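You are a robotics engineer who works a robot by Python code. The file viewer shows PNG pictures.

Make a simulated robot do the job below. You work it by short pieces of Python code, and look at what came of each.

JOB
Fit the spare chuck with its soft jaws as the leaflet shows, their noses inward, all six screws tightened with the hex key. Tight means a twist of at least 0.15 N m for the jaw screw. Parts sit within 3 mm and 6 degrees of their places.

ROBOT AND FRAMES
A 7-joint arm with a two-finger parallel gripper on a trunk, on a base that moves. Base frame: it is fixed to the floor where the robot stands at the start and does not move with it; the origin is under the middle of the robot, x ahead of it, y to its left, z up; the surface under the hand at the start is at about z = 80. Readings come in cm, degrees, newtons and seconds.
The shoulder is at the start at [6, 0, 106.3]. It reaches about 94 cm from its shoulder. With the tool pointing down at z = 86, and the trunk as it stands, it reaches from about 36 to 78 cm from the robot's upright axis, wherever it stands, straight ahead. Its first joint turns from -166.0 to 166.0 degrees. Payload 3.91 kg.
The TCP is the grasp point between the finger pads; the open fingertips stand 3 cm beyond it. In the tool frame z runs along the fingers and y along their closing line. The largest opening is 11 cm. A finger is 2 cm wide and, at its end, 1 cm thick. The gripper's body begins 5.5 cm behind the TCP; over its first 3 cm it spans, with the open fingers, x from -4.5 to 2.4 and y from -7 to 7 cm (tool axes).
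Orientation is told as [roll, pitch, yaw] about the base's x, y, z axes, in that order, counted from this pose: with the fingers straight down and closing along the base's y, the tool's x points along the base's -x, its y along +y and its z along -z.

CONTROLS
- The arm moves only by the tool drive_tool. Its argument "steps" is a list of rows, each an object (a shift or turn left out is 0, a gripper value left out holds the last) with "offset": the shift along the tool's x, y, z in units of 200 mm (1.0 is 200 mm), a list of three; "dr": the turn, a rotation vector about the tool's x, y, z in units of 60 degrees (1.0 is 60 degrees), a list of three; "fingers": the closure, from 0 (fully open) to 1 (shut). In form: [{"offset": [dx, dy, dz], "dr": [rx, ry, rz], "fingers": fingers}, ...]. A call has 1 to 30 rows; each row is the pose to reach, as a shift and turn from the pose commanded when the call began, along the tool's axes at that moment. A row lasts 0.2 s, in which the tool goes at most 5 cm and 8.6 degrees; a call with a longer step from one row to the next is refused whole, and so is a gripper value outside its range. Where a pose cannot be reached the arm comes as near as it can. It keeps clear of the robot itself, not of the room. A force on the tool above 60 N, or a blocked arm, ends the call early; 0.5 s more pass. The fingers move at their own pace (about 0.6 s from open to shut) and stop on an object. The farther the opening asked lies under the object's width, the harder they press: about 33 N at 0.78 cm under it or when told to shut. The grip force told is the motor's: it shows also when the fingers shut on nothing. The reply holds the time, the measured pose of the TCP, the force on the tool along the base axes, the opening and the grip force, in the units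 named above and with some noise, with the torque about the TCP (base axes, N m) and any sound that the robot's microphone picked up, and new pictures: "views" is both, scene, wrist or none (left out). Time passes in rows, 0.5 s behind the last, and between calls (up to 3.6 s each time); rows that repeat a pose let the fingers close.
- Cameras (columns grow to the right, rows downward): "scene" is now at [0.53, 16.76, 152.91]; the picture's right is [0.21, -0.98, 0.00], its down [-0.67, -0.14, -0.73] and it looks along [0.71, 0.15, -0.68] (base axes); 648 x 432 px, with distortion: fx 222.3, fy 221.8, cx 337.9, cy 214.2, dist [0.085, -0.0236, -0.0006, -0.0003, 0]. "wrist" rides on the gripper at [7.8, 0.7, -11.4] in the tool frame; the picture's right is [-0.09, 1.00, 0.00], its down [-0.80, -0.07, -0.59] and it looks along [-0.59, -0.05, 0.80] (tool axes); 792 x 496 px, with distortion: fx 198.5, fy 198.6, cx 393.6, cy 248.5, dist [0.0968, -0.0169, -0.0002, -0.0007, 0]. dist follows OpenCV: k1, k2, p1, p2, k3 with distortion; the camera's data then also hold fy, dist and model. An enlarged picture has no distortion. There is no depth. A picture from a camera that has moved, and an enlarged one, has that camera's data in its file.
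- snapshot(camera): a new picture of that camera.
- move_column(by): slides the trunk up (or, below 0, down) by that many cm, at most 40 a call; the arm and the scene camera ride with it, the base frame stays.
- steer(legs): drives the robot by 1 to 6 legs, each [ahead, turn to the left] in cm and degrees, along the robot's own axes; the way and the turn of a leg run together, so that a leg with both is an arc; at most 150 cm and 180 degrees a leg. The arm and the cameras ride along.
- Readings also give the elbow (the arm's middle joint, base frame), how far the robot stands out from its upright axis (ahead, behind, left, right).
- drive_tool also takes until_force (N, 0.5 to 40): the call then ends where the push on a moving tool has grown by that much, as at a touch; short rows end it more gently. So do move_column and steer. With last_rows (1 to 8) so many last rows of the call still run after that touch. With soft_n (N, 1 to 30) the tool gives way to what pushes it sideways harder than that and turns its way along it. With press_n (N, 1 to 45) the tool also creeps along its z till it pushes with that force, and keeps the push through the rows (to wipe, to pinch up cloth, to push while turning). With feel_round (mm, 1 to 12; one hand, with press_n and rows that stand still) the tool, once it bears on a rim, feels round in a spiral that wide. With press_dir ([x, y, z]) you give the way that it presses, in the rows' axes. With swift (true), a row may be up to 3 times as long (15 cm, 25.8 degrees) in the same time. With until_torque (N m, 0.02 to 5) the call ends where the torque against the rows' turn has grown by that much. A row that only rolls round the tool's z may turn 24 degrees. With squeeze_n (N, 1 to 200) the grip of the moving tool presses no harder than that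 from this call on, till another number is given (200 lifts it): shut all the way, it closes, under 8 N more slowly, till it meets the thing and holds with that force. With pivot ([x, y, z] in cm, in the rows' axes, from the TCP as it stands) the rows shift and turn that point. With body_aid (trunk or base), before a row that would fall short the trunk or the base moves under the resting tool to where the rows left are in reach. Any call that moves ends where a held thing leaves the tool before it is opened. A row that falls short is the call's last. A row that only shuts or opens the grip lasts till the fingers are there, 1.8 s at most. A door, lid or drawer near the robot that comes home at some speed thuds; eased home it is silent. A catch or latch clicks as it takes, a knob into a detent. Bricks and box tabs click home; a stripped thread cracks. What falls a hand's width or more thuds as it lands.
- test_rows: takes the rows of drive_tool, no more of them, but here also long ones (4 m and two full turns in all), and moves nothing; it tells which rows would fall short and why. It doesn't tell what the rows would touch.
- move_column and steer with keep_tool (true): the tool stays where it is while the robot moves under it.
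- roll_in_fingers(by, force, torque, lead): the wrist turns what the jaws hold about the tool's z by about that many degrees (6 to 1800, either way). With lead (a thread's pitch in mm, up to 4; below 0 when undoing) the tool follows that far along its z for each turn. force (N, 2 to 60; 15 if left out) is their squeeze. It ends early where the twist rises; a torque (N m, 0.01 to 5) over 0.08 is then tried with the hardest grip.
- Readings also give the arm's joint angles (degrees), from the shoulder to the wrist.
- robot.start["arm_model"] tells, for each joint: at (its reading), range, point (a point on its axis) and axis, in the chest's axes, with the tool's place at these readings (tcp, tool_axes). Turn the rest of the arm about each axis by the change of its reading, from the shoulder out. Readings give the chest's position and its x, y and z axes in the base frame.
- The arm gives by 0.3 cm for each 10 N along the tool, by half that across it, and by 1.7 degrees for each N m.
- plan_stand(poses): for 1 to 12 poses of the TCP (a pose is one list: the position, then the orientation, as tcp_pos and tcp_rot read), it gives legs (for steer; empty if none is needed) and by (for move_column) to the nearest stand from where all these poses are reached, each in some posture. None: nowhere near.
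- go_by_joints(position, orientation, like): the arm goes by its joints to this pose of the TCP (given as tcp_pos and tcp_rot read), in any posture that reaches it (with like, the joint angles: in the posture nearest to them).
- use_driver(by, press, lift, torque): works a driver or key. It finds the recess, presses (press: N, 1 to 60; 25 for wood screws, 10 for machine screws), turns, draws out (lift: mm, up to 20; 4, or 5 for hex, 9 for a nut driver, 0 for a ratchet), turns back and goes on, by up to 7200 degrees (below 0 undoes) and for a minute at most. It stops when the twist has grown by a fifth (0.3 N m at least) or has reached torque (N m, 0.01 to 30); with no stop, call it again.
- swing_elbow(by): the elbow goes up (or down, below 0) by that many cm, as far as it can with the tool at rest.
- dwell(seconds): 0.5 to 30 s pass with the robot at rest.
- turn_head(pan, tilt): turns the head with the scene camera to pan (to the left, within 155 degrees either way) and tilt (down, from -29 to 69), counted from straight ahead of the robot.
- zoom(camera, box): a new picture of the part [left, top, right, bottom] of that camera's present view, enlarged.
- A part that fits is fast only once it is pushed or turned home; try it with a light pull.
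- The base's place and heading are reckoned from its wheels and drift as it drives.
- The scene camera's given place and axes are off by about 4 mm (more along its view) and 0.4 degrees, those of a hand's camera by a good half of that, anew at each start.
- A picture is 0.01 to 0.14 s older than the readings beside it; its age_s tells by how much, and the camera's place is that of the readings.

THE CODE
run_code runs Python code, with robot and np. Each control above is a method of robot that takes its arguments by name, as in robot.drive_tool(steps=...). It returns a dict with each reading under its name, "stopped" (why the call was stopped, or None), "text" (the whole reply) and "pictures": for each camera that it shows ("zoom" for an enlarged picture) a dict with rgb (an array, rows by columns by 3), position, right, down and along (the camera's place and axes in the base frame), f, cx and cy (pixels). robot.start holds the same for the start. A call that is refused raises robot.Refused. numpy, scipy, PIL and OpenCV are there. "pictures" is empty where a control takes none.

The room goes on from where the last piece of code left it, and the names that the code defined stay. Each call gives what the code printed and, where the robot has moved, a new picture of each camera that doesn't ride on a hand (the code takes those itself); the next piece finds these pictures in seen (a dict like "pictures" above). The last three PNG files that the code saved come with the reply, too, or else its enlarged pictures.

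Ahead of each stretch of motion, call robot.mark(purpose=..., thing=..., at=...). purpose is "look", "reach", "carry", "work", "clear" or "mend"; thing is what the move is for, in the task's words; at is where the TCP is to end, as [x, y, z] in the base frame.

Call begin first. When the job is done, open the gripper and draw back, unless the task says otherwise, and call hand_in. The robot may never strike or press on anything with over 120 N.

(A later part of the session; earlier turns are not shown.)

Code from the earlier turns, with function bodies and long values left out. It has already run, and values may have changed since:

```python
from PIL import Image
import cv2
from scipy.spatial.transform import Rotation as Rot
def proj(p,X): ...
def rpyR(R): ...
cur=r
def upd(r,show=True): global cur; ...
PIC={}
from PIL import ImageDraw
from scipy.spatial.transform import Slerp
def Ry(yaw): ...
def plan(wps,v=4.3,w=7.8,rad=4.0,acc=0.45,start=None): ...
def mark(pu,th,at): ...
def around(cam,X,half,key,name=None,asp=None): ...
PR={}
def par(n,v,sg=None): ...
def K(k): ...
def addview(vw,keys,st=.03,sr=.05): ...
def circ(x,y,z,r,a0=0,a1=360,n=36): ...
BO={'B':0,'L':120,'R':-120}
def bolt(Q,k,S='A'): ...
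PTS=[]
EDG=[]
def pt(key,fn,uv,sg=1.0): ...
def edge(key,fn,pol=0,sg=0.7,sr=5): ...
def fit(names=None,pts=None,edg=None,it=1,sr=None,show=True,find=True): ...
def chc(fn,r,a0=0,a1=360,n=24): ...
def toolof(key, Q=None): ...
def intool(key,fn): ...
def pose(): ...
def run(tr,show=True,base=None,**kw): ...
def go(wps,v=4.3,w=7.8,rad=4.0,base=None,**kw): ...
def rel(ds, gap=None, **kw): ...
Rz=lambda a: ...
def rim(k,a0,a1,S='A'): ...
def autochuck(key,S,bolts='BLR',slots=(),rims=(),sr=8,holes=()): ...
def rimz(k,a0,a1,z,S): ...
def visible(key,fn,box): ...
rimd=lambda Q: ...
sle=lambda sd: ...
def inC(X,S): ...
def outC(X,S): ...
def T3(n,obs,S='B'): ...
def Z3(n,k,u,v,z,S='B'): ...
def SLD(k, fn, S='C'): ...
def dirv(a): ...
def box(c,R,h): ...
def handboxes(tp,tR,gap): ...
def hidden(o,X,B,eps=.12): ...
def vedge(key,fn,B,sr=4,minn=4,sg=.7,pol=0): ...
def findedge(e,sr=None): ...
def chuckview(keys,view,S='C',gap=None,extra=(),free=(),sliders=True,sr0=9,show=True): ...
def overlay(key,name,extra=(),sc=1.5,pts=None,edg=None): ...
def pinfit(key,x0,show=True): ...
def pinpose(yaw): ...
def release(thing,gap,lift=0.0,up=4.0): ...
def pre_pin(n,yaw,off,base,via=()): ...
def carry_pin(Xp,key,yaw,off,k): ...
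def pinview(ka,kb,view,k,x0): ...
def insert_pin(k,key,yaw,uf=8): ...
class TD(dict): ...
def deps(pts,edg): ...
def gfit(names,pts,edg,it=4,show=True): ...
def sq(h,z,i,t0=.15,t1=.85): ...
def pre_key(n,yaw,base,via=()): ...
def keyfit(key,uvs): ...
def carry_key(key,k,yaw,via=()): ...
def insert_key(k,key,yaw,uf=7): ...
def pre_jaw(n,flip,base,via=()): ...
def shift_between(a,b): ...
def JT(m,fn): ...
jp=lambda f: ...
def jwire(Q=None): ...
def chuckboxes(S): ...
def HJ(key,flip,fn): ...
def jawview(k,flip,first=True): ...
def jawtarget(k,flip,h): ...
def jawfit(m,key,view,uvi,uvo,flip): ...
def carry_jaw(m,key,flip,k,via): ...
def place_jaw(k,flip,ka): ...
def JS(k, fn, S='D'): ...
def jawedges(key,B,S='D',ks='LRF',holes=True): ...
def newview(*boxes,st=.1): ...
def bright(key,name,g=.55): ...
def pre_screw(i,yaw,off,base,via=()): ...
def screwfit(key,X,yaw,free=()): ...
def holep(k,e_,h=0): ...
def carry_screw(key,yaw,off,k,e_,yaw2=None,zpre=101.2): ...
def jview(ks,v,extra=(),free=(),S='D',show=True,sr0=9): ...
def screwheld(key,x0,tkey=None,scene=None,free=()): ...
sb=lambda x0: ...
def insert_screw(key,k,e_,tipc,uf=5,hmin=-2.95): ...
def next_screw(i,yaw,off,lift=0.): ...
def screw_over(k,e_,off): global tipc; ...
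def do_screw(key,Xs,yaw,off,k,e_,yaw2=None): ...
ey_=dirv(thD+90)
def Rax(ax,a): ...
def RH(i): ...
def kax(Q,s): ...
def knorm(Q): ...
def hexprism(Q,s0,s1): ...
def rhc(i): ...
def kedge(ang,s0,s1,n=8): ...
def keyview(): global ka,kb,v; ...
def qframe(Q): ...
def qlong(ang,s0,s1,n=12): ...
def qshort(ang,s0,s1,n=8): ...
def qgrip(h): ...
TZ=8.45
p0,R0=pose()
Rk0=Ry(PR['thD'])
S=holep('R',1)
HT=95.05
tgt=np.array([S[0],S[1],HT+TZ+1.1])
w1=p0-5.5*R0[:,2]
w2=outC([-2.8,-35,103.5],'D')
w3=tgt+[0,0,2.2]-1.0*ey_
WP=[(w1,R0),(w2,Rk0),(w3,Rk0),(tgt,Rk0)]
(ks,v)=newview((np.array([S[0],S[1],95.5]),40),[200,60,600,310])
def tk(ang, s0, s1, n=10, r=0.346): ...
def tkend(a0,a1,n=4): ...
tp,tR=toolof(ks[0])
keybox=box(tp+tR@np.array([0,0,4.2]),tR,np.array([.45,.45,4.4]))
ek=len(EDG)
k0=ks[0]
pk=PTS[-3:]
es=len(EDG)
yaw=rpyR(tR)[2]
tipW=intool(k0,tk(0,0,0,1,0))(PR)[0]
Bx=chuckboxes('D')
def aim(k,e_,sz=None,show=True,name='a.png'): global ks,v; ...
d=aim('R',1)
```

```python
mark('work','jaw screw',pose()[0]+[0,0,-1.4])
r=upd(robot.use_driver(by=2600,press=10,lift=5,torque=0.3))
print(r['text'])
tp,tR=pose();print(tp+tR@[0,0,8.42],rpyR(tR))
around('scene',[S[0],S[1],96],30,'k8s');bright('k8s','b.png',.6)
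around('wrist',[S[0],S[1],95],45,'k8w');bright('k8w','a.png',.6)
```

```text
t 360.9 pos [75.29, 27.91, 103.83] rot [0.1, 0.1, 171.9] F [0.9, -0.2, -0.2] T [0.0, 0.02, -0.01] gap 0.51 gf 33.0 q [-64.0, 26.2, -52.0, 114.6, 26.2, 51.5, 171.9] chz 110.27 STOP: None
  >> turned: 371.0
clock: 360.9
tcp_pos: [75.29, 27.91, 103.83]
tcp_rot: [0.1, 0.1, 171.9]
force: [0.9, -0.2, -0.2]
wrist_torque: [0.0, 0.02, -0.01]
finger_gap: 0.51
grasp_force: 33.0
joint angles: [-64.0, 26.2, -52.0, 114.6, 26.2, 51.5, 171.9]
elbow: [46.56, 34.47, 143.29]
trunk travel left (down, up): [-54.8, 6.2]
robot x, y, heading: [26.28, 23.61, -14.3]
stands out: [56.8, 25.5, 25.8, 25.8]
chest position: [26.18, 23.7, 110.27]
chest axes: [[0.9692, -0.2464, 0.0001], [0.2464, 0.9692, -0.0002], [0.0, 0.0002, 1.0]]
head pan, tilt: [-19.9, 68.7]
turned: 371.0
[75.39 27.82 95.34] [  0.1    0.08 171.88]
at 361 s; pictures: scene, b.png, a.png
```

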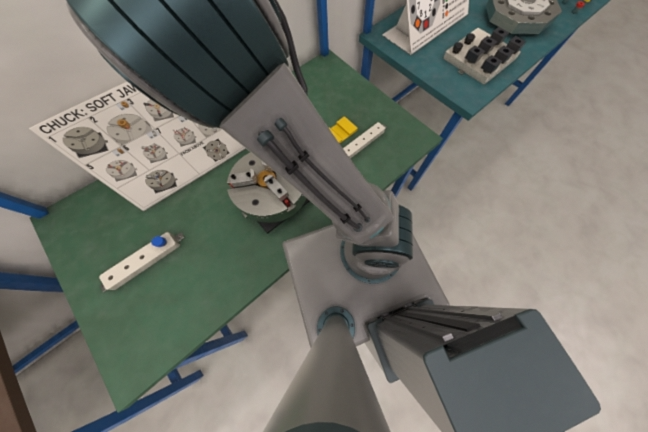

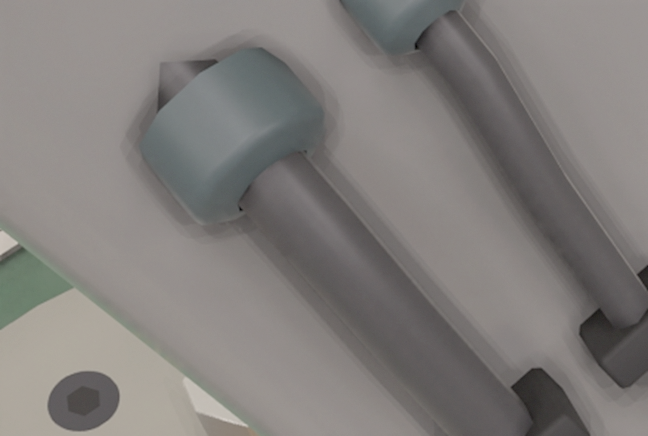

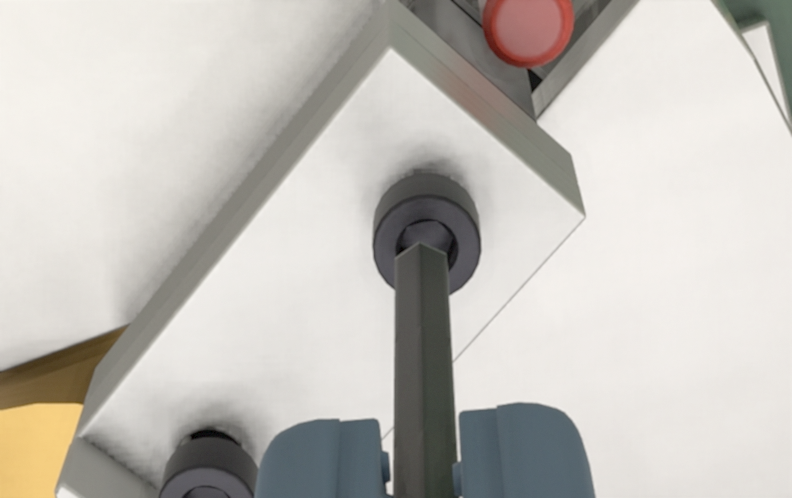

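```python
def headfit(k,e_,name='a.png',z0=94.9):
    global ks,v
    S=holep(k,e_);tp,tR=pose()
    (ks,v)=newview((np.array([S[0],S[1],95.3]),40),[200,60,600,310])
    keybox=box(tp+tR@np.array([0,0,4.2]),tR,np.array([.45,.45,4.4]))
    jview(ks,v,extra=[keybox],show=True);k0=ks[0];tp,tR=toolof(k0)
    par('sx',S[0],.03);par('sy',S[1],.03);par('sz',z0,.3);es=len(EDG);yaw=rpyR(tR)[2]
    edge(k0,lambda Q:circ(Q['sx'],Q['sy'],Q['sz'],Q['wr'],yaw+45,yaw+85,6),sr=4);edge(k0,lambda Q:circ(Q['sx'],Q['sy'],Q['sz'],Q['wr'],yaw-85,yaw-45,6),sr=4)
    edge(k0,lambda Q:circ(Q['sx'],Q['sy'],Q['sz']-Q['wh'],Q['wr'],yaw+180-70,yaw+180+70,12),sr=4)
    fit(['sx','sy','sz'],pts=[],edg=EDG[es:],it=3,sr=8)
    tipW=intool(k0,tk(0,0,0,1,0))(PR)[0];hexr=np.vstack([intool(k0,tk(a,0,0,1))(PR) for a in range(0,361,60)])
    d=tipW-[PR['sx'],PR['sy'],PR['sz']]
    print('tip-head',d,'head-hole',np.array([PR['sx'],PR['sy']])-S[:2],'head top above jaw',round(PR['sz']-S[2],3),'rot',rpyR(tR))
    overlay(k0,name,[circ(PR['sx'],PR['sy'],PR['sz'],PR['wr']),hexr],sc=1.3);return d
d=headfit('R',1)
around('wrist',[S[0],S[1],95],22,'k9w');bright('k9w','b.png',.45)
print(robot.start['arm_model'])
```

```text
rms 0.29 n 137

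rms 0.36 n 22
sx=75.491±0.015  sy=27.828±0.004  sz=94.828±0.042
tip-head [-0.12  0.09  0.53] head-hole [-0.05 -0.05] head top above jaw 1.058 rot [  0.03   0.04 171.82]
{'at': [22.01, 5.48, 8.78, 99.88, -0.86, 74.71, -13.04], 'range': [[-164.0, 164.0], [-84.0, 118.0], [-147.0, 147.0], [2.0, 147.0], [-164.0, 164.0], [-115.0, 115.0], [-172.0, 172.0]], 'point': [[6.0, 0.0, -15.99], [6.0, 0.0, 0.01], [7.01, -0.41, 11.35], [13.02, -2.22, 37.48], [24.51, -4.94, 38.17], [46.87, -10.12, 31.89], [46.87, -10.12, 24.89]], 'axis': [[0.0, 0.0, -1.0], [0.3747, 0.9271, 0.0001], [0.0885, -0.0358, 0.9954], [0.2294, 0.9732, 0.0146], [0.9397, -0.2176, -0.2638], [0.2256, 0.9742, 0.0001], [0.0, 0.0001, -1.0]], 'slides': [False, False, False, False, False, False, False], 'tcp': [46.87, -10.12, 11.39], 'tool_axes': [[-1.0, 0.0, 0.0], [0.0, 1.0, 0.0001], [0.0, 0.0001, -1.0]]}
at 361 s; pictures: a.png, b.png
```

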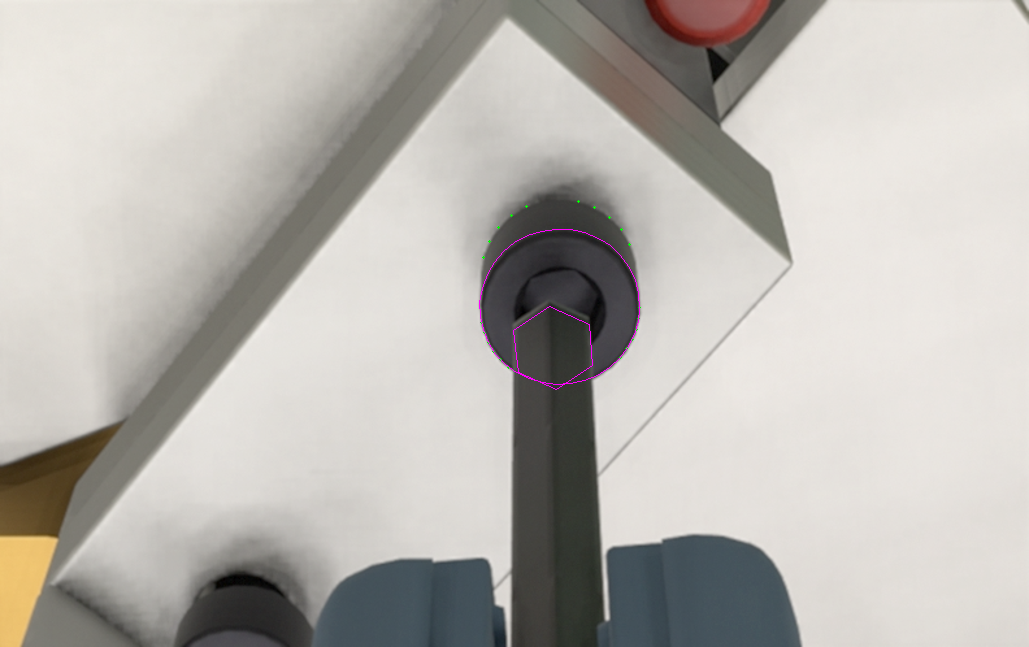

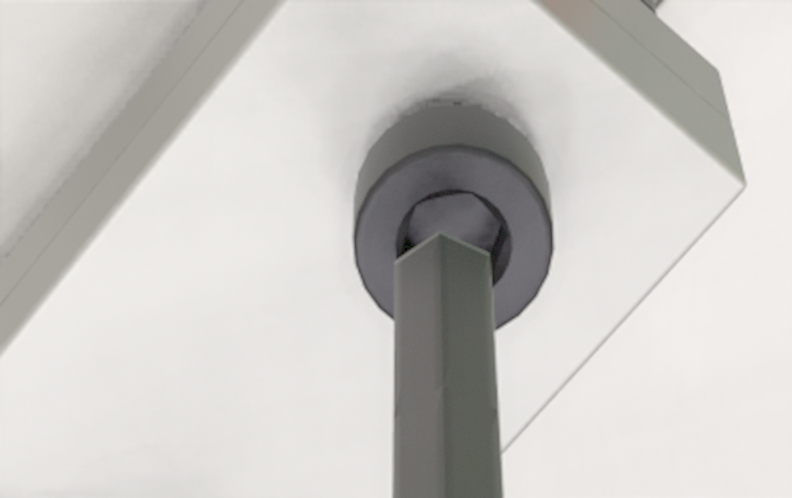

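```python
def rect(key,c,z,half=.8,n=640):
    g=np.linspace(-half,half,n);X,Y=np.meshgrid(g,-g)
    P=np.c_[c[0]+X.ravel(),c[1]+Y.ravel(),np.full(X.size,z)]
    uv=proj(K(key),P).astype(np.float32).reshape(n,n,2)
    return cv2.remap(PIC[key]['rgb'],uv[...,0],uv[...,1],cv2.INTER_CUBIC)
def sockpic(X,nrep=6):
    # mean of several enlarged pictures (less grain)
    acc=0
    for i in range(nrep):
        p=around('wrist',X,22,'sock');acc=acc+p['rgb'].astype(np.float32)
    p['rgb']=acc/nrep;p['view']=v;return p
c=np.array([PR['sx'],PR['sy']]);sockpic([*c,PR['sz']])
im=rect('sock',c,PR['sz']-.04)
im=np.clip(255*(im/110.).clip(0,1)**.7,0,255).astype(np.uint8)
I=Image.fromarray(im);dr=ImageDraw.Draw(I)
for a in range(0,360,10):
    u=np.array([np.cos(np.radians(a)),-np.sin(np.radians(a))])*400
    dr.line([tuple(320+u*.42),tuple(320+u*(.5 if a%30 else .58))],fill='lime')
    if a%30==0: dr.text(tuple(315+u*.66),str(a),fill='yellow')
I.save('a.png')
```

```text
at 361 s; pictures: a.png
```

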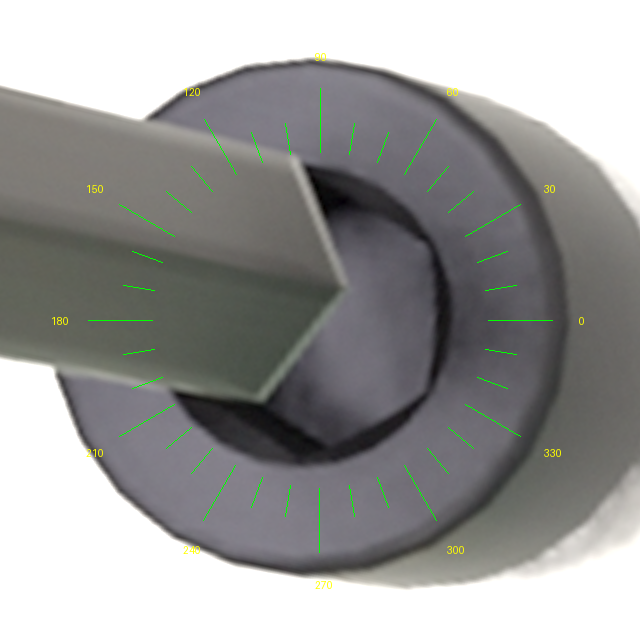

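```python
p0,R0=pose()
dd=np.array([.10,-.08,-.08]);R1=Ry(rpyR(R0)[2]-21.3)
Rh=Slerp([0,1],Rot.from_matrix([R0,R1]))
mark('reach','jaw screw',p0+dd)
run([(p0+dd*t,Rh([t]).as_matrix()[0],None) for t in (.35,.72,1)],base=(p0,R0))
d=headfit('R',1,z0=94.85)
```

```text
t 362.0 pos [75.42, 27.78, 103.64] rot [-0.1, -0.2, 150.7] F [-1.2, -0.3, -1.3] T [-0.01, 0.01, -0.03] gap 0.51 gf 32.5 q [-78.0, 45.0, -78.7, 114.4, 49.9, 65.5, 172.5] chz 110.26 STOP: None
  >> joints allow a turn about the tool's z of: [10.0, -360.0]
rms 0.49 n 175

rms 0.82 n 22
sx=75.490±0.013  sy=27.848±0.009  sz=94.835±0.042
tip-head [-0.05  0.06  0.47] head-hole [-0.05 -0.03] head top above jaw 1.064 rot [ -0.15  -0.29 150.64]
at 362 s; pictures: scene, a.png
```

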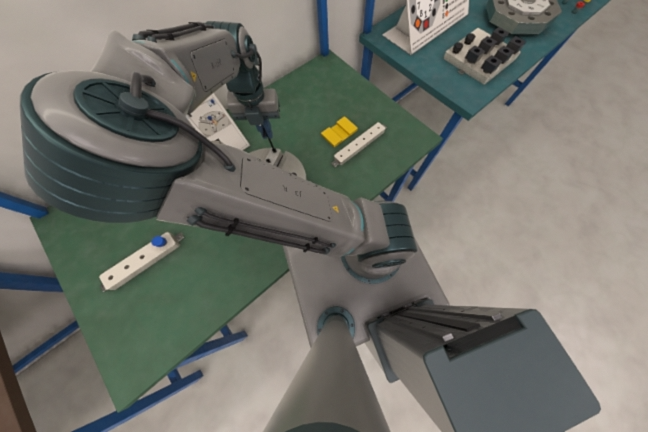

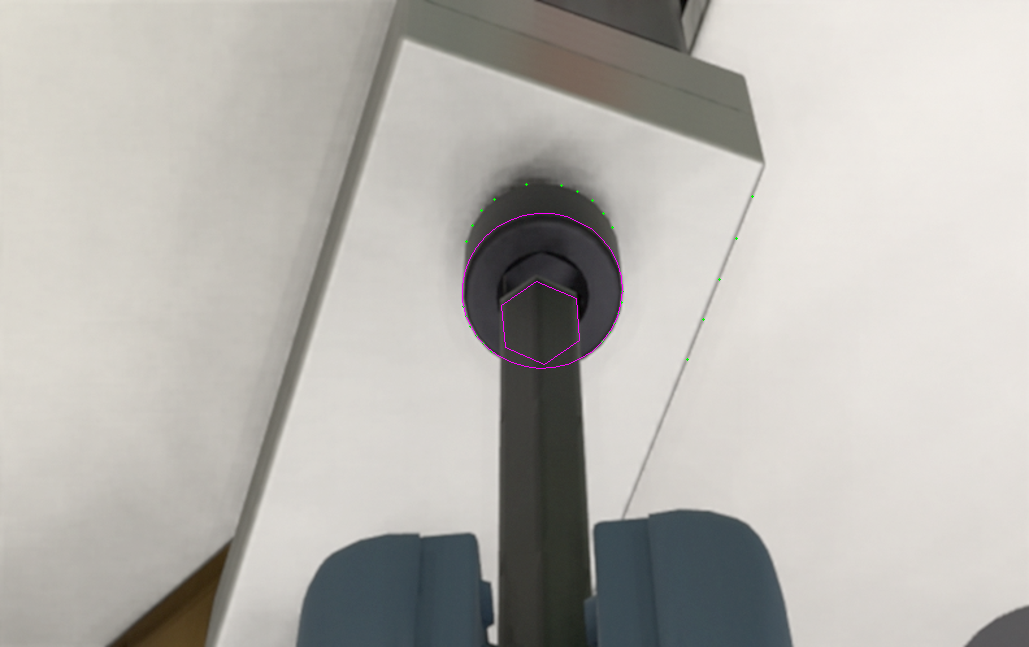

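```python
mark('work','jaw screw',pose()[0]+[0,0,-1.1])
t0=cur['clock']
r=upd(robot.use_driver(by=2600,press=10,lift=5,torque=0.3))
print(r['text'].split('head pan')[1], r['clock']-t0)
tp,tR=pose();print(tp+tR@[0,0,8.42],rpyR(tR))
d=headfit('R',1,z0=94.7)
```

```text
t 417.4 pos [75.41, 27.8, 103.53] rot [0.0, -0.2, 177.9] F [0.3, 1.5, -0.1] T [0.0, 0.0, 0.02] gap 0.51 gf 33.0 q [-69.0, 30.6, -60.1, 114.5, 33.2, 54.3, 159.6] chz 110.22 STOP: None
  >> turned: 564.0
, tilt: [-19.9, 68.7]
turned: 564.0 55.39999999999998
[75.52 27.71 95.17] [ -0.14  -0.16 177.77]
rms 0.22 n 129

rms 0.32 n 24
sx=75.493±0.015  sy=27.830±0.003  sz=94.563±0.042
tip-head [-0.11 -0.03  0.61] head-hole [-0.04 -0.05] head top above jaw 0.792 rot [ -0.2   -0.26 177.78]
at 417 s; pictures: scene, a.png
```

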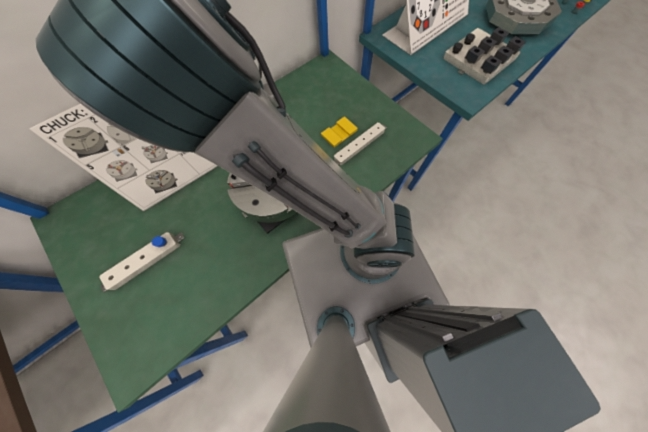

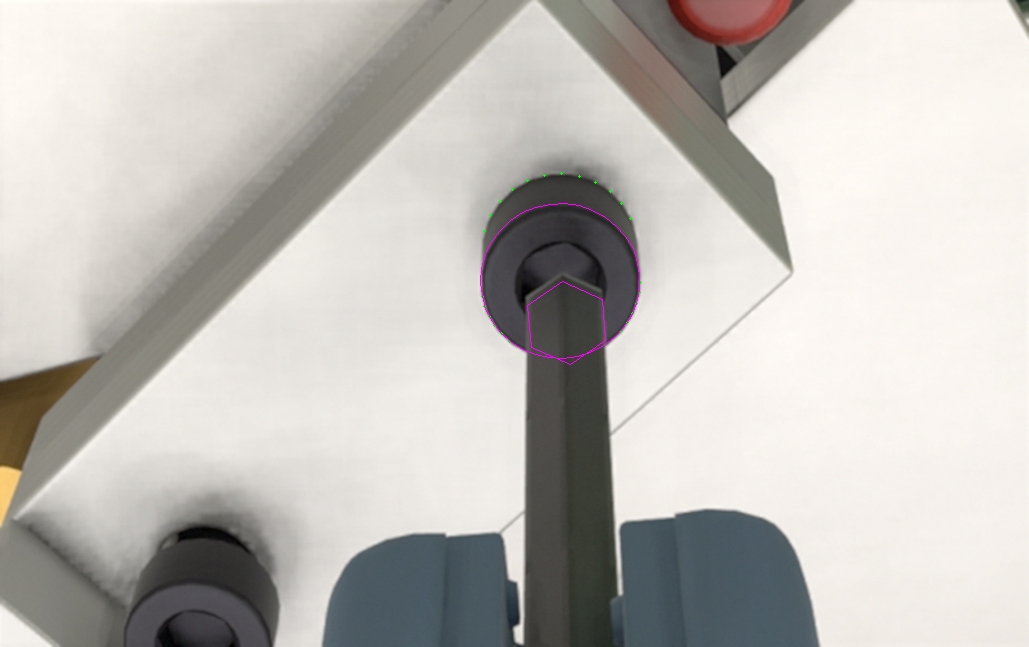

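```python
print({k:v_ for k,v_ in r.items() if k not in('pictures','text')})
c=np.array([PR['sx'],PR['sy']]);sockpic([*c,PR['sz']],8)
def dial(c,z,name,top=110.):
    im=rect('sock',c,z);im=np.clip(255*(im/top).clip(0,1)**.7,0,255).astype(np.uint8)
    I=Image.fromarray(im);dr=ImageDraw.Draw(I)
    for a in range(0,360,10):
        u=np.array([np.cos(np.radians(a)),-np.sin(np.radians(a))])*400
        dr.line([tuple(320+u*.42),tuple(320+u*(.5 if a%30 else .58))],fill='lime')
        if a%30==0: dr.text(tuple(315+u*.66),str(a),fill='yellow')
    I.save(name)
dial(c,PR['sz']-.04,'a.png')
Image.fromarray(PIC['sock']['rgb'].clip(0,255).astype(np.uint8)).save('b.png')
```

```text
{'stopped': None, 'clock': 417.4, 'tcp_pos': [75.41, 27.8, 103.53], 'tcp_rot': [0.0, -0.2, 177.9], 'force': [0.3, 1.5, -0.1], 'wrist_torque': [0.0, 0.0, 0.02], 'finger_gap': 0.51, 'grasp_force': 33.0, 'joint angles': [-69.0, 30.6, -60.1, 114.5, 33.2, 54.3, 159.6], 'elbow': [46.87, 37.37, 142.06], 'trunk travel left (down, up)': [-54.8, 6.2], 'robot x, y, heading': [26.27, 23.61, -14.3], 'stands out': [56.9, 25.5, 25.8, 25.8], 'chest position': [26.27, 23.62, 110.22], 'chest axes': [[0.9692, -0.2464, -0.0001], [0.2464, 0.9692, -0.0001], [0.0001, 0.0001, 1.0]], 'head pan, tilt': [-19.9, 68.7], 'turned': 564.0}
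at 417 s; pictures: a.png, b.png
```

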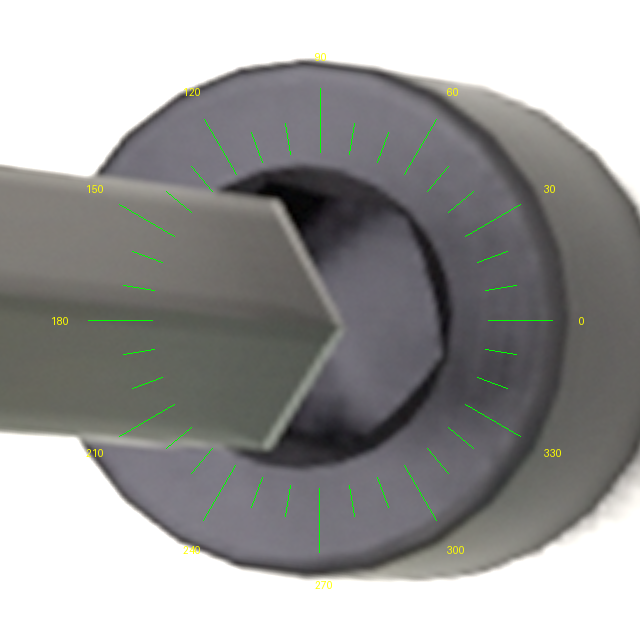

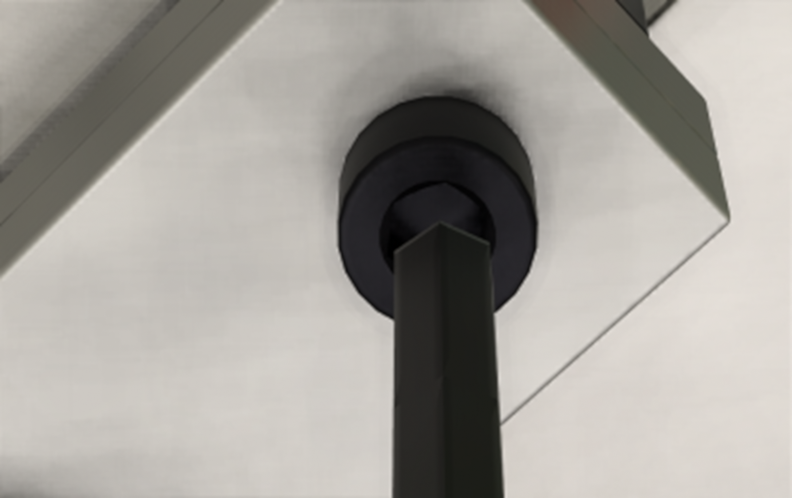

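```python
def drive(by=2600,torque=0.3,press=10):
    mark('work','jaw screw',pose()[0]+[0,0,-1.1])
    t0=cur['clock']
    r=upd(robot.use_driver(by=by,press=press,lift=5,torque=torque))
    print('took',round(r['clock']-t0,1))
    tp,tR=pose();print('tip',tp+tR@[0,0,8.42],rpyR(tR));return r
r=drive()
d=headfit('R',1,z0=94.56)
```

```text
t 425.2 pos [75.6, 27.83, 102.59] rot [0.4, -0.6, 48.0] F [-1.3, -0.1, -1.1] T [0.02, 0.07, 0.01] gap 0.52 gf 32.8 q [-26.6, 19.6, -6.2, 115.1, 3.9, 45.3, -44.3] chz 110.26 STOP: the grip bears no more twist
  >> turned: 58.0 | stopped: the grip bears no more twist
took 7.8
tip [75.65 27.94 94.13] [ 0.45 -0.61 47.83]
rms 0.76 n 154

rms 0.34 n 24
sx=75.469±0.011  sy=27.873±0.011  sz=94.485±0.039
tip-head [ 0.16  0.1  -0.35] head-hole [-0.07 -0.01] head top above jaw 0.714 rot [ 0.27 -0.6  47.89]
at 425 s; pictures: scene, a.png
```

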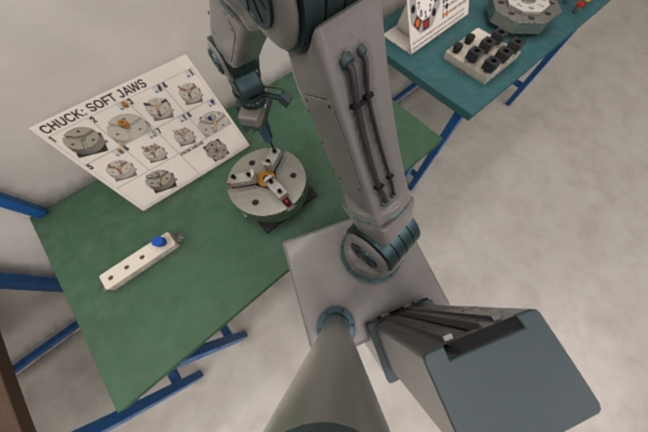

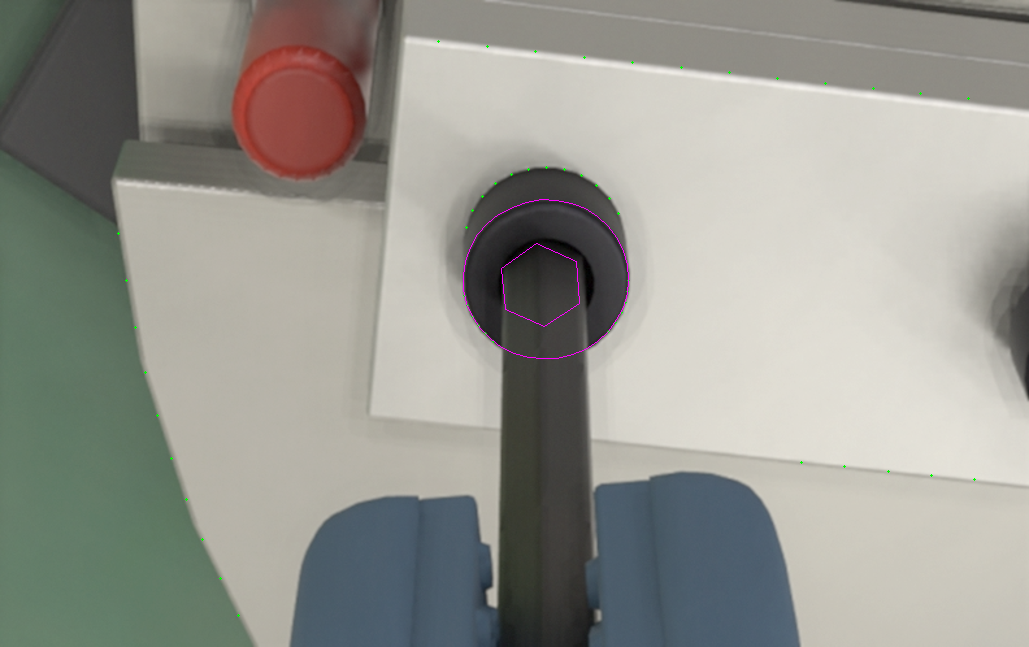

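```python
mark('work','jaw screw',pose()[0])
y0=cur['tcp_rot'][2]
rows=[{'dr':[0,0,a/60]} for a in np.arange(2,24.1,2)]
r=upd(robot.drive_tool(steps=rows,until_torque=0.24))
print('turned',y0-r['tcp_rot'][2])
around('wrist',[S[0],S[1],95],45,'k8w');bright('k8w','a.png',.6)
```

```text
t 426.6 pos [75.57, 27.87, 102.45] rot [-0.3, -0.6, 42.7] F [-0.6, -0.5, -0.3] T [-0.02, -0.03, 0.08] gap 0.52 gf 33.2 q [-27.9, 19.4, -7.4, 115.4, 3.7, 44.7, -38.6] chz 110.28 STOP: stopped in row 5: the torque grew by the amount asked; the commanded pose is now the measured one
  >> joints allow a turn about the tool's z of: [260.0, -190.0] | stopped in row 5: the torque grew by the amount asked; the commanded pose is now the measured one
turned 5.299999999999997
at 427 s; pictures: scene, a.png
```

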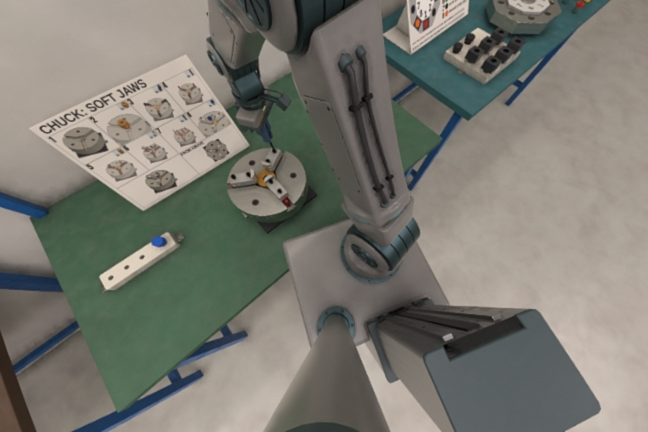

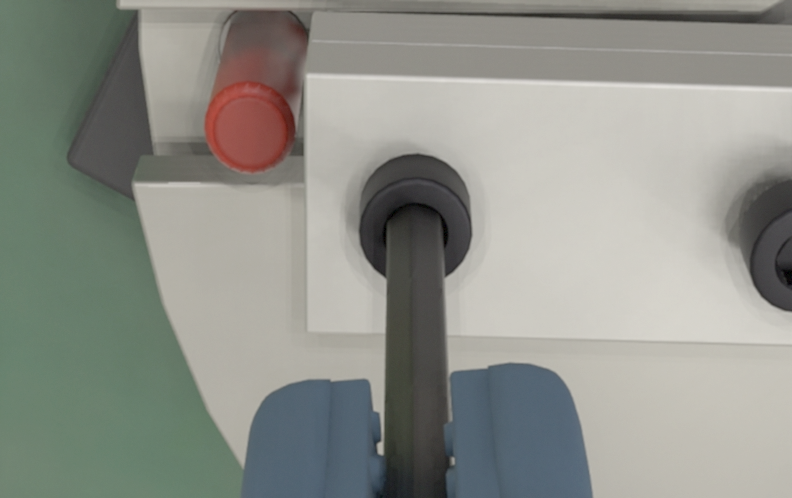

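```python
d=headfit('R',1,z0=94.55)
k0=ks[0];tp,tR=toolof(k0)
print('socket centre in tool',(np.array([PR['sx'],PR['sy'],PR['sz']])-tp)@tR)
par('sz',94.55,.01);fit(['sx','sy','sz'],pts=[],edg=EDG[-3:],it=2)
print('socket centre in tool',(np.array([PR['sx'],PR['sy'],PR['sz']])-tp)@tR, np.array([PR['sx'],PR['sy']])-holep('R',1)[:2])
around('scene',[S[0],S[1],98],36,'k8s');PIC['k8s']['view']='v_k7s'
overlay('k8s','b.png',[intool(k0,tk(a,0,5.4))(PR) for a in (0,180)]+[circ(PR['sx'],PR['sy'],PR['sz'],PR['wr'])],sc=1.5)
```

```text
rms 0.51 n 170

rms 0.34 n 24
sx=75.484±0.012  sy=27.866±0.010  sz=94.483±0.039
tip-head [ 0.16  0.1  -0.36] head-hole [-0.05 -0.02] head top above jaw 0.713 rot [-0.34 -0.73 42.5 ]
socket centre in tool [0.22 0.05 8.06]
rms 0.29 n 24
sx=75.465±0.004  sy=27.851±0.003  sz=94.546±0.010
socket centre in tool [0.24 0.06 8.  ] [-0.07 -0.03]
at 427 s; pictures: a.png, b.png
```

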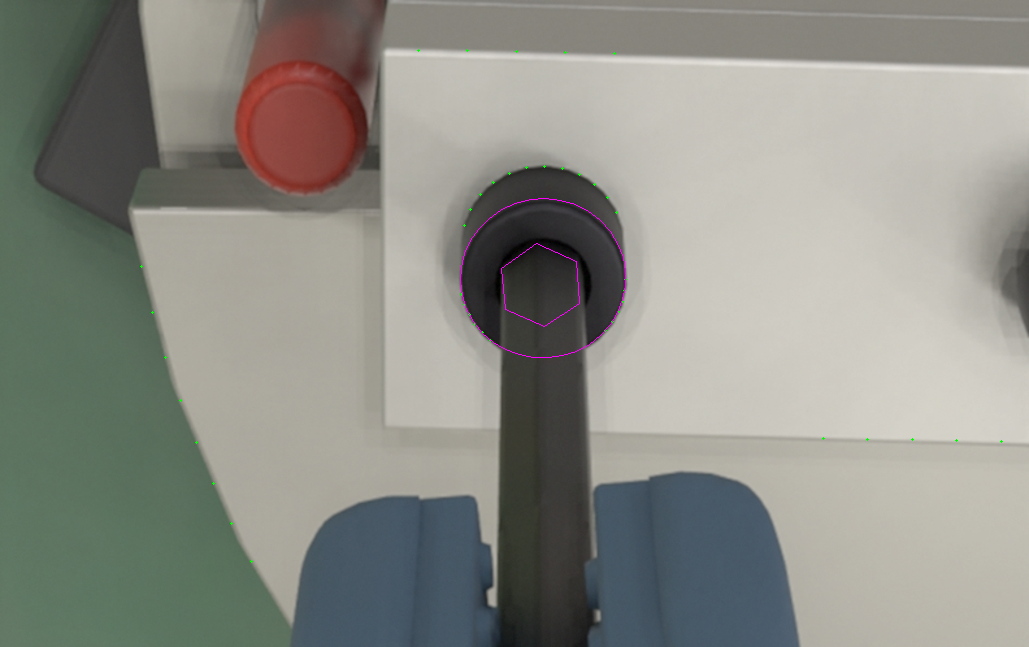

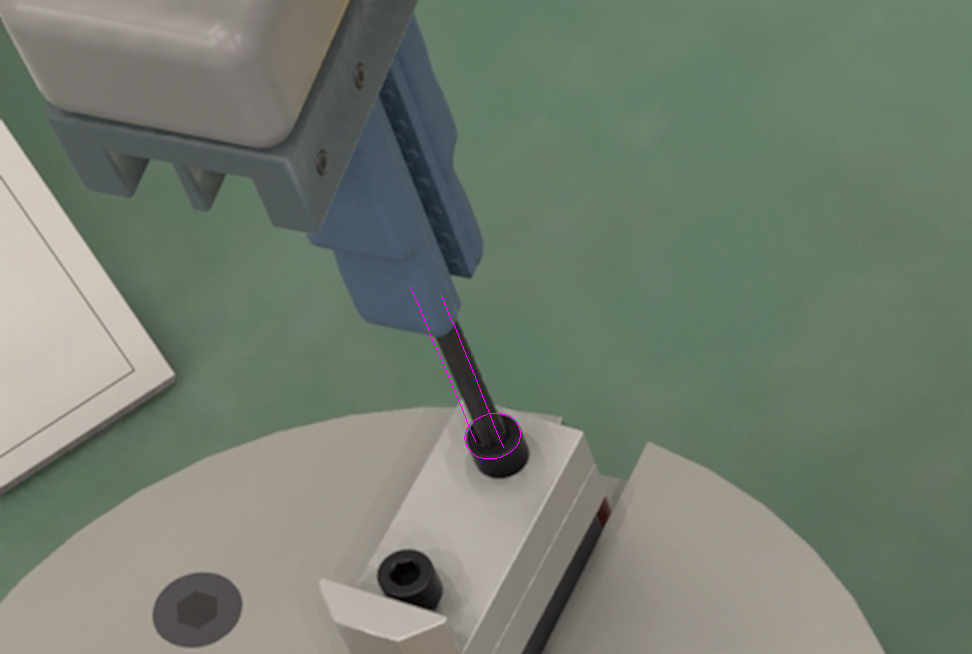

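```python
par('tx',.22,.04);par('ty',.05,.04);par('tz',8.42,.1);par('ta',0.5,.6)
def hop(k,e_,yaw,h=1.0,lift=1.9,arc=96.6):
    p0,R0=pose();S=holep(k,e_);R1=Ry(yaw);t=np.array([PR['tx'],PR['ty'],PR['tz']])
    y0=rpyR(R0)[2];tip0=p0+R0@t
    pe=np.array([S[0],S[1],95.0+h])-R1@t
    pa=p0+[0,0,lift]
    pm=(pa+pe)/2;pm[2]=arc+t[2]
    mark('reach','jaw screw',pe-[0,0,h-.55])
    # yaw goes counter-clockwise (back), by way of the middle
    dy=(yaw-y0)%360
    if dy>340: dy-=360
    tr=plan([(pa,R0),(pm,Ry(y0+dy/2)),(pe,R1)],rad=1.2,v=3.0,w=8.0,start=(p0,R0))
    return run(tr,base=(p0,R0))
hop('R',-1,118,h=.9)
def look(k,e_,z0=95.0):
    d=headfit(k,e_,z0=z0);k0=ks[0];ek=len(EDG)
    edge(k0,intool(k0,tk(60,.8,4.8)),sr=4);edge(k0,intool(k0,tk(-60,.8,4.8)),sr=4)
    edge(k0,intool(k0,tkend(0,60)),sr=4);edge(k0,intool(k0,tkend(0,-60)),sr=4)
    fit(['tx','ty','tz','tb'],pts=[],edg=EDG[ek:],it=3,sr=6)
    tipW=intool(k0,tk(0,0,0,1,0))(PR)[0];hexr=np.vstack([intool(k0,tk(a,0,0,1))(PR) for a in range(0,361,60)])
    d=tipW-[PR['sx'],PR['sy'],PR['sz']];print('tip-head',d)
    overlay(k0,'a.png',[circ(PR['sx'],PR['sy'],PR['sz'],PR['wr']),hexr],sc=1.3)
    around('scene',[PR['sx'],PR['sy'],96.5],30,'k8s');PIC['k8s']['view']='v_k7s'
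    overlay('k8s','b.png',[hexr,circ(PR['sx'],PR['sy'],PR['sz'],PR['wr'])],sc=1.5)
    return d
d=look('R',-1)
```

```text
t 429.3 pos [72.9, 31.63, 104.22] rot [0.1, 0.1, 117.8] F [-0.2, -0.3, -0.4] T [-0.01, 0.03, 0.02] gap 0.52 gf 33.5 q [-20.1, 15.6, 8.3, 117.6, -3.2, 47.1, -101.8] chz 110.28 STOP: None
  >> joints allow a turn about the tool's z of: [340.0, -130.0]
rms 0.83 n 208

rms 1.52 n 22
sx=72.820±0.007  sy=31.389±0.015  sz=95.077±0.047
tip-head [0.1  0.12 0.89] head-hole [-0.1  -0.04] head top above jaw 1.306 rot [ -0.03   0.13 117.61]
rms 1.26 n 28
tx=0.238±0.023  ty=0.046±0.004  tz=8.491±0.063  tb=0.169±0.068
tip-head [0.11 0.11 0.82]
at 429 s; pictures: scene, a.png, b.png
```

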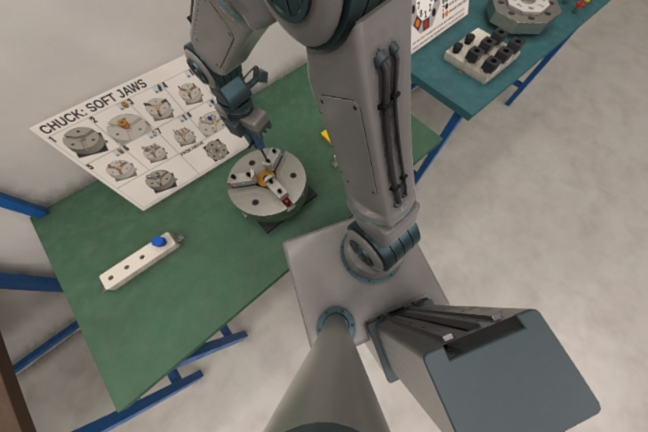

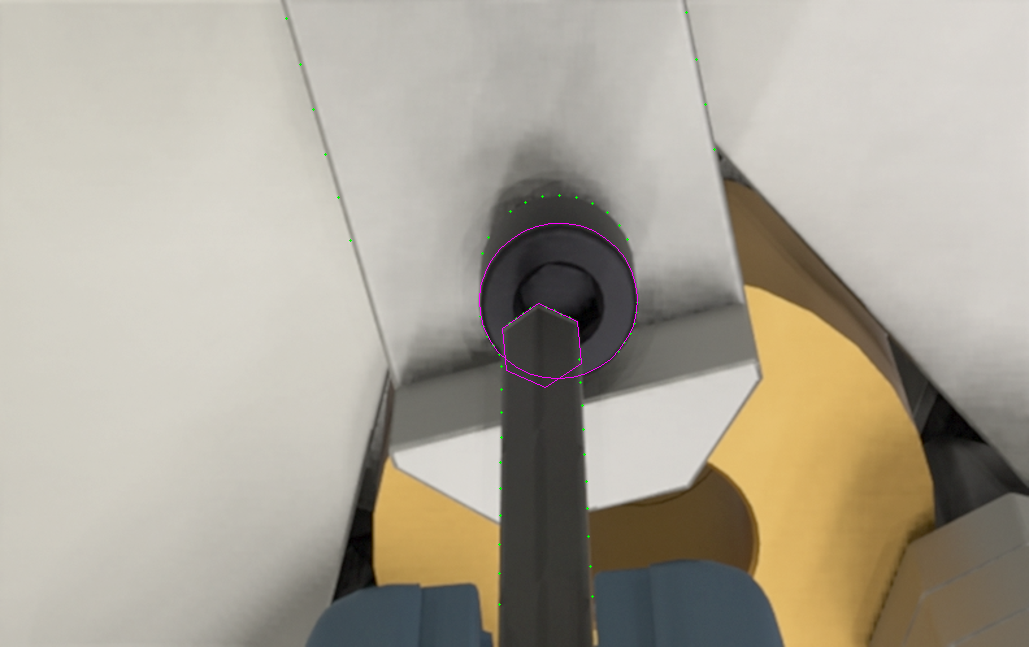

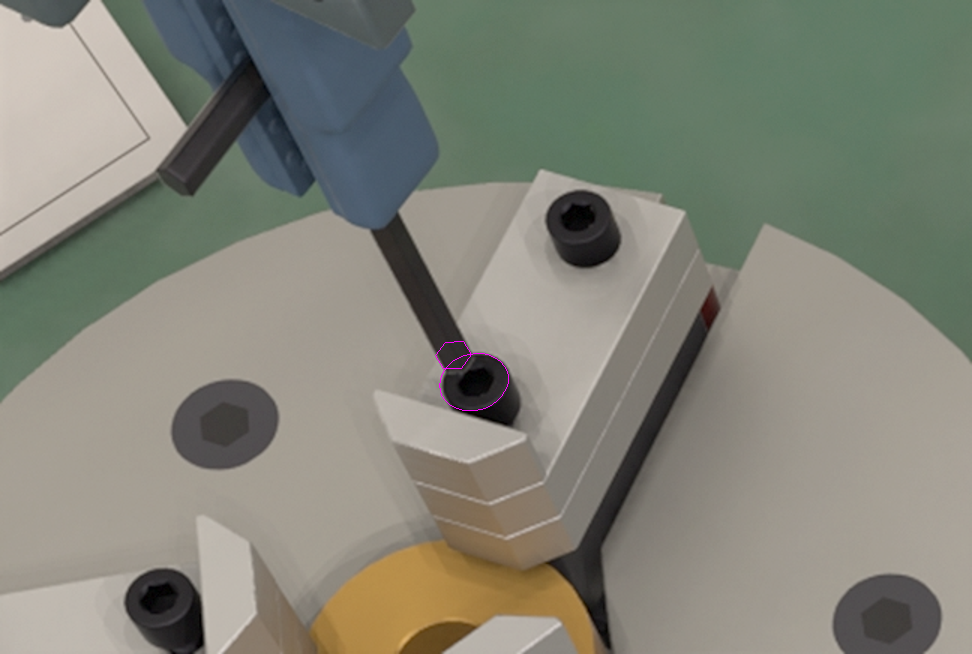

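```python
def settle(d,h=.5,f=.8):
    e=np.array([-d[0]*f,-d[1]*f,h-d[2]])
    return rel([e*.6,e],until_force=5)
settle(d)
r=drive(torque=0.23)
d=look('R',-1,z0=94.8)
```

```text
t 430.0 pos [72.77, 31.49, 103.87] rot [0.1, 0.1, 117.9] F [-0.1, 0.2, -0.9] T [0.01, 0.0, 0.01] gap 0.52 gf 32.7 q [-20.0, 15.7, 8.3, 118.0, -3.2, 46.5, -101.9] chz 110.28 STOP: None
  >> joints allow a turn about the tool's z of: [340.0, -130.0]
t 487.2 pos [72.69, 31.52, 103.66] rot [-0.2, -0.7, 171.4] F [-0.5, 0.8, 0.2] T [-0.03, 0.01, 0.0] gap 0.51 gf 32.9 q [-76.7, 28.1, -61.6, 117.8, 31.7, 53.2, 171.9] chz 110.28 STOP: None
  >> turned: 231.0
took 57.2
tip [72.83 31.4  95.28] [ -0.18  -0.7  171.31]
rms 0.34 n 194

rms 1.02 n 23
sx=72.897±0.016  sy=31.382±0.004  sz=95.006±0.042
tip-head [-0.03  0.04  0.16] head-hole [-0.03 -0.04] head top above jaw 1.236 rot [ -0.29  -0.81 171.25]
rms 1.55 n 28
tx=0.226±0.023  ty=0.040±0.004  tz=8.555±0.064  tb=0.148±0.069
tip-head [-0.04  0.05  0.09]
at 487 s; pictures: scene, a.png, b.png
```

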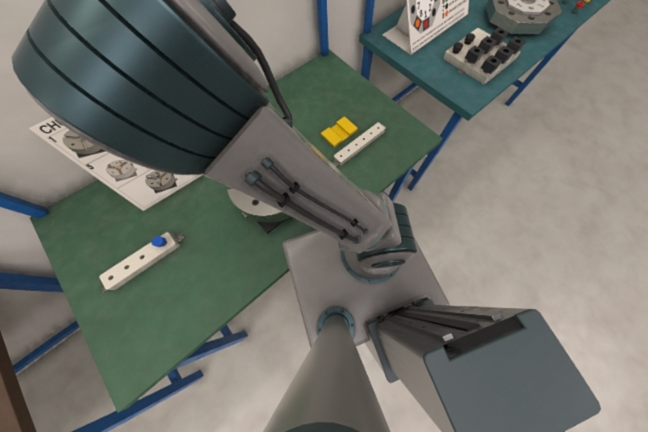

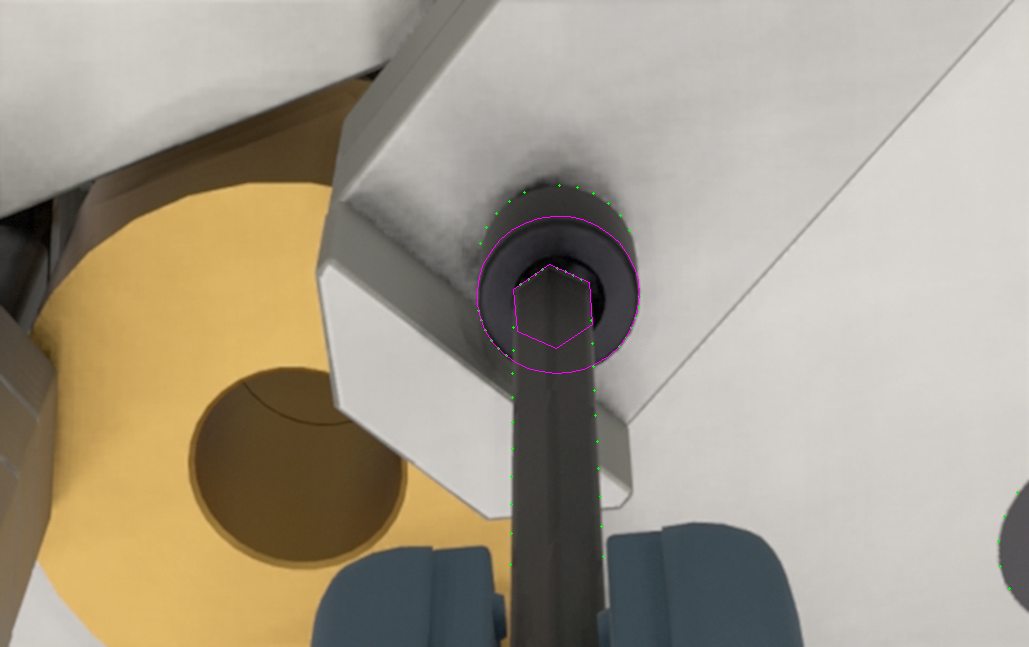

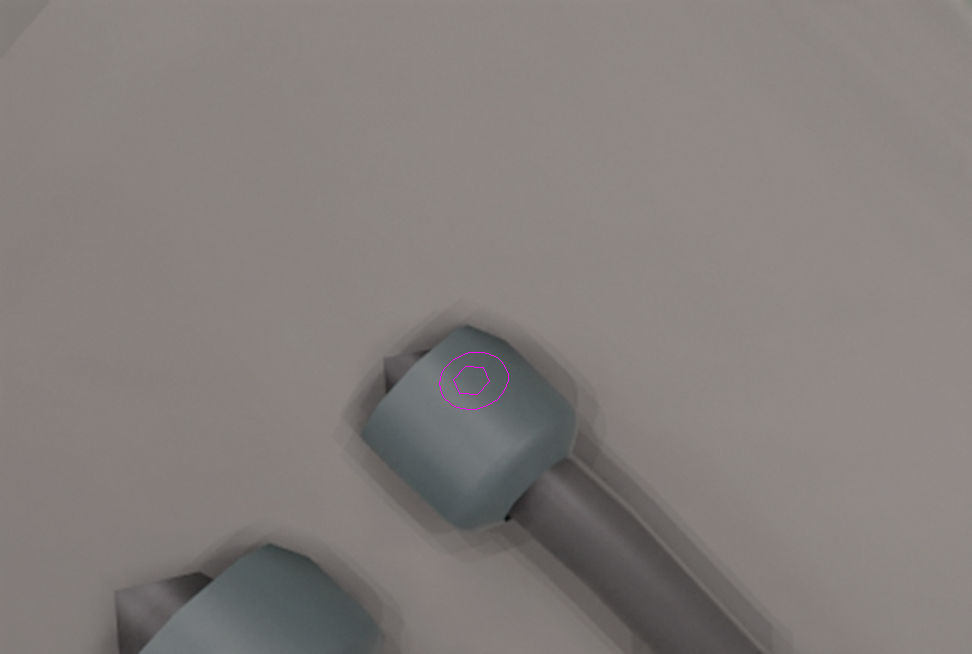

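```python
c=np.array([PR['sx'],PR['sy']]);sockpic([*c,PR['sz']],10)
dial(c,PR['sz']-.04,'a.png',top=80.)
Image.fromarray(np.clip(255*(PIC['sock']['rgb']/90.).clip(0,1)**.7,0,255).astype(np.uint8)).save('b.png')
print(pose()[0],cur['tcp_pos'])
```

```text
[ 72.93  31.36 103.7 ] [72.69, 31.52, 103.66]
at 487 s; pictures: a.png, b.png
```

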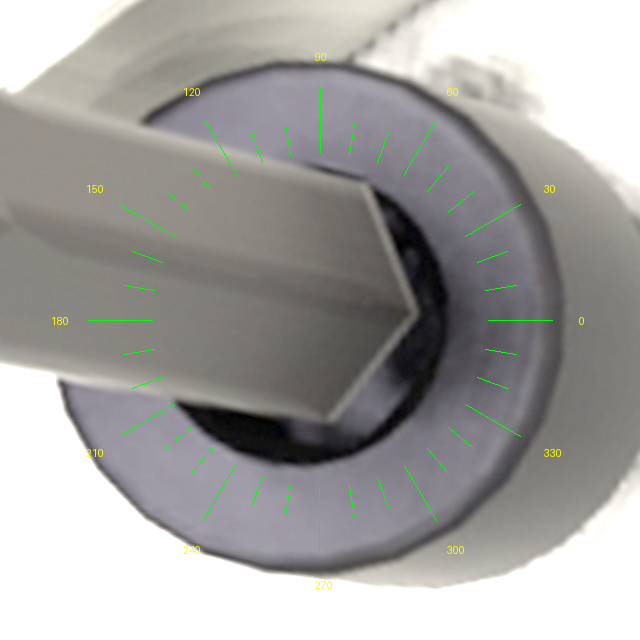

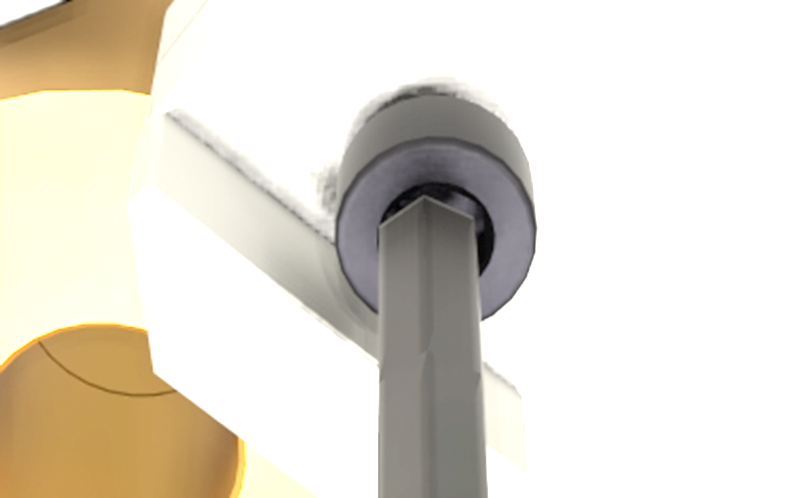

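```python
par('tx',.235,.02);par('ty',.045,.03);par('tz',8.45,.08)
def TT(): return np.array([PR['tx'],PR['ty'],PR['tz']])
def angs(total,w):
    # eased roll angles, at most w a row
    N=1
    while True:
        sp=np.minimum(1,.45*np.minimum(np.arange(1,N+1),np.arange(N,0,-1)))
        if sp.sum()*w>=abs(total): break
        N+=1
    return np.cumsum(sp)/sp.sum()*total
def prow(p0,R0,tip,R):
    # row for a call with pivot at the key's tip
    t0=p0+R0@TT();return {'offset':[float(x) for x in (tip-t0)@R0/20],'dr':[float(x) for x in Rot.from_matrix(R0.T@R).as_rotvec()*180/np.pi/60]}
def back(total,lift,dxy=(0,0),nl=1):
    p0,R0=pose();t0=p0+R0@TT();y0=rpyR(R0)[2];t1=t0+[dxy[0],dxy[1],lift]
    rows=[prow(p0,R0,t0+[0,0,lift*(i+1)/nl],R0) for i in range(nl-1)]+[prow(p0,R0,t1,Ry(y0))]+[prow(p0,R0,t1,Ry(y0+a)) for a in angs(total,23.5)]
    return upd(robot.drive_tool(steps=rows,pivot=[float(x) for x in TT()]))
mark('work','jaw screw',pose()[0]+[0,0,.4])
r=back(360,.35)
d=headfit('R',-1,z0=95.0)
c=np.array([PR['sx'],PR['sy']]);sockpic([*c,PR['sz']],10);dial(c,PR['sz']+.03,'b.png',top=80.)
```

```text
t 491.3 pos [72.69, 31.49, 104.13] rot [-0.1, 0.0, 171.3] F [0.5, -0.2, 0.7] T [0.01, 0.03, 0.01] gap 0.51 gf 32.9 q [-20.5, 15.4, 7.5, 118.3, -2.7, 46.4, -155.9] chz 110.25 STOP: None
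  >> joints allow a turn about the tool's z of: [360.0, -20.0]
rms 0.33 n 195

rms 1.68 n 24
sx=72.886±0.017  sy=31.383±0.004  sz=94.984±0.047
tip-head [-0.05  0.04  0.64] head-hole [-0.04 -0.04] head top above jaw 1.214 rot [ -0.19   0.   171.24]
at 491 s; pictures: scene, a.png, b.png
```

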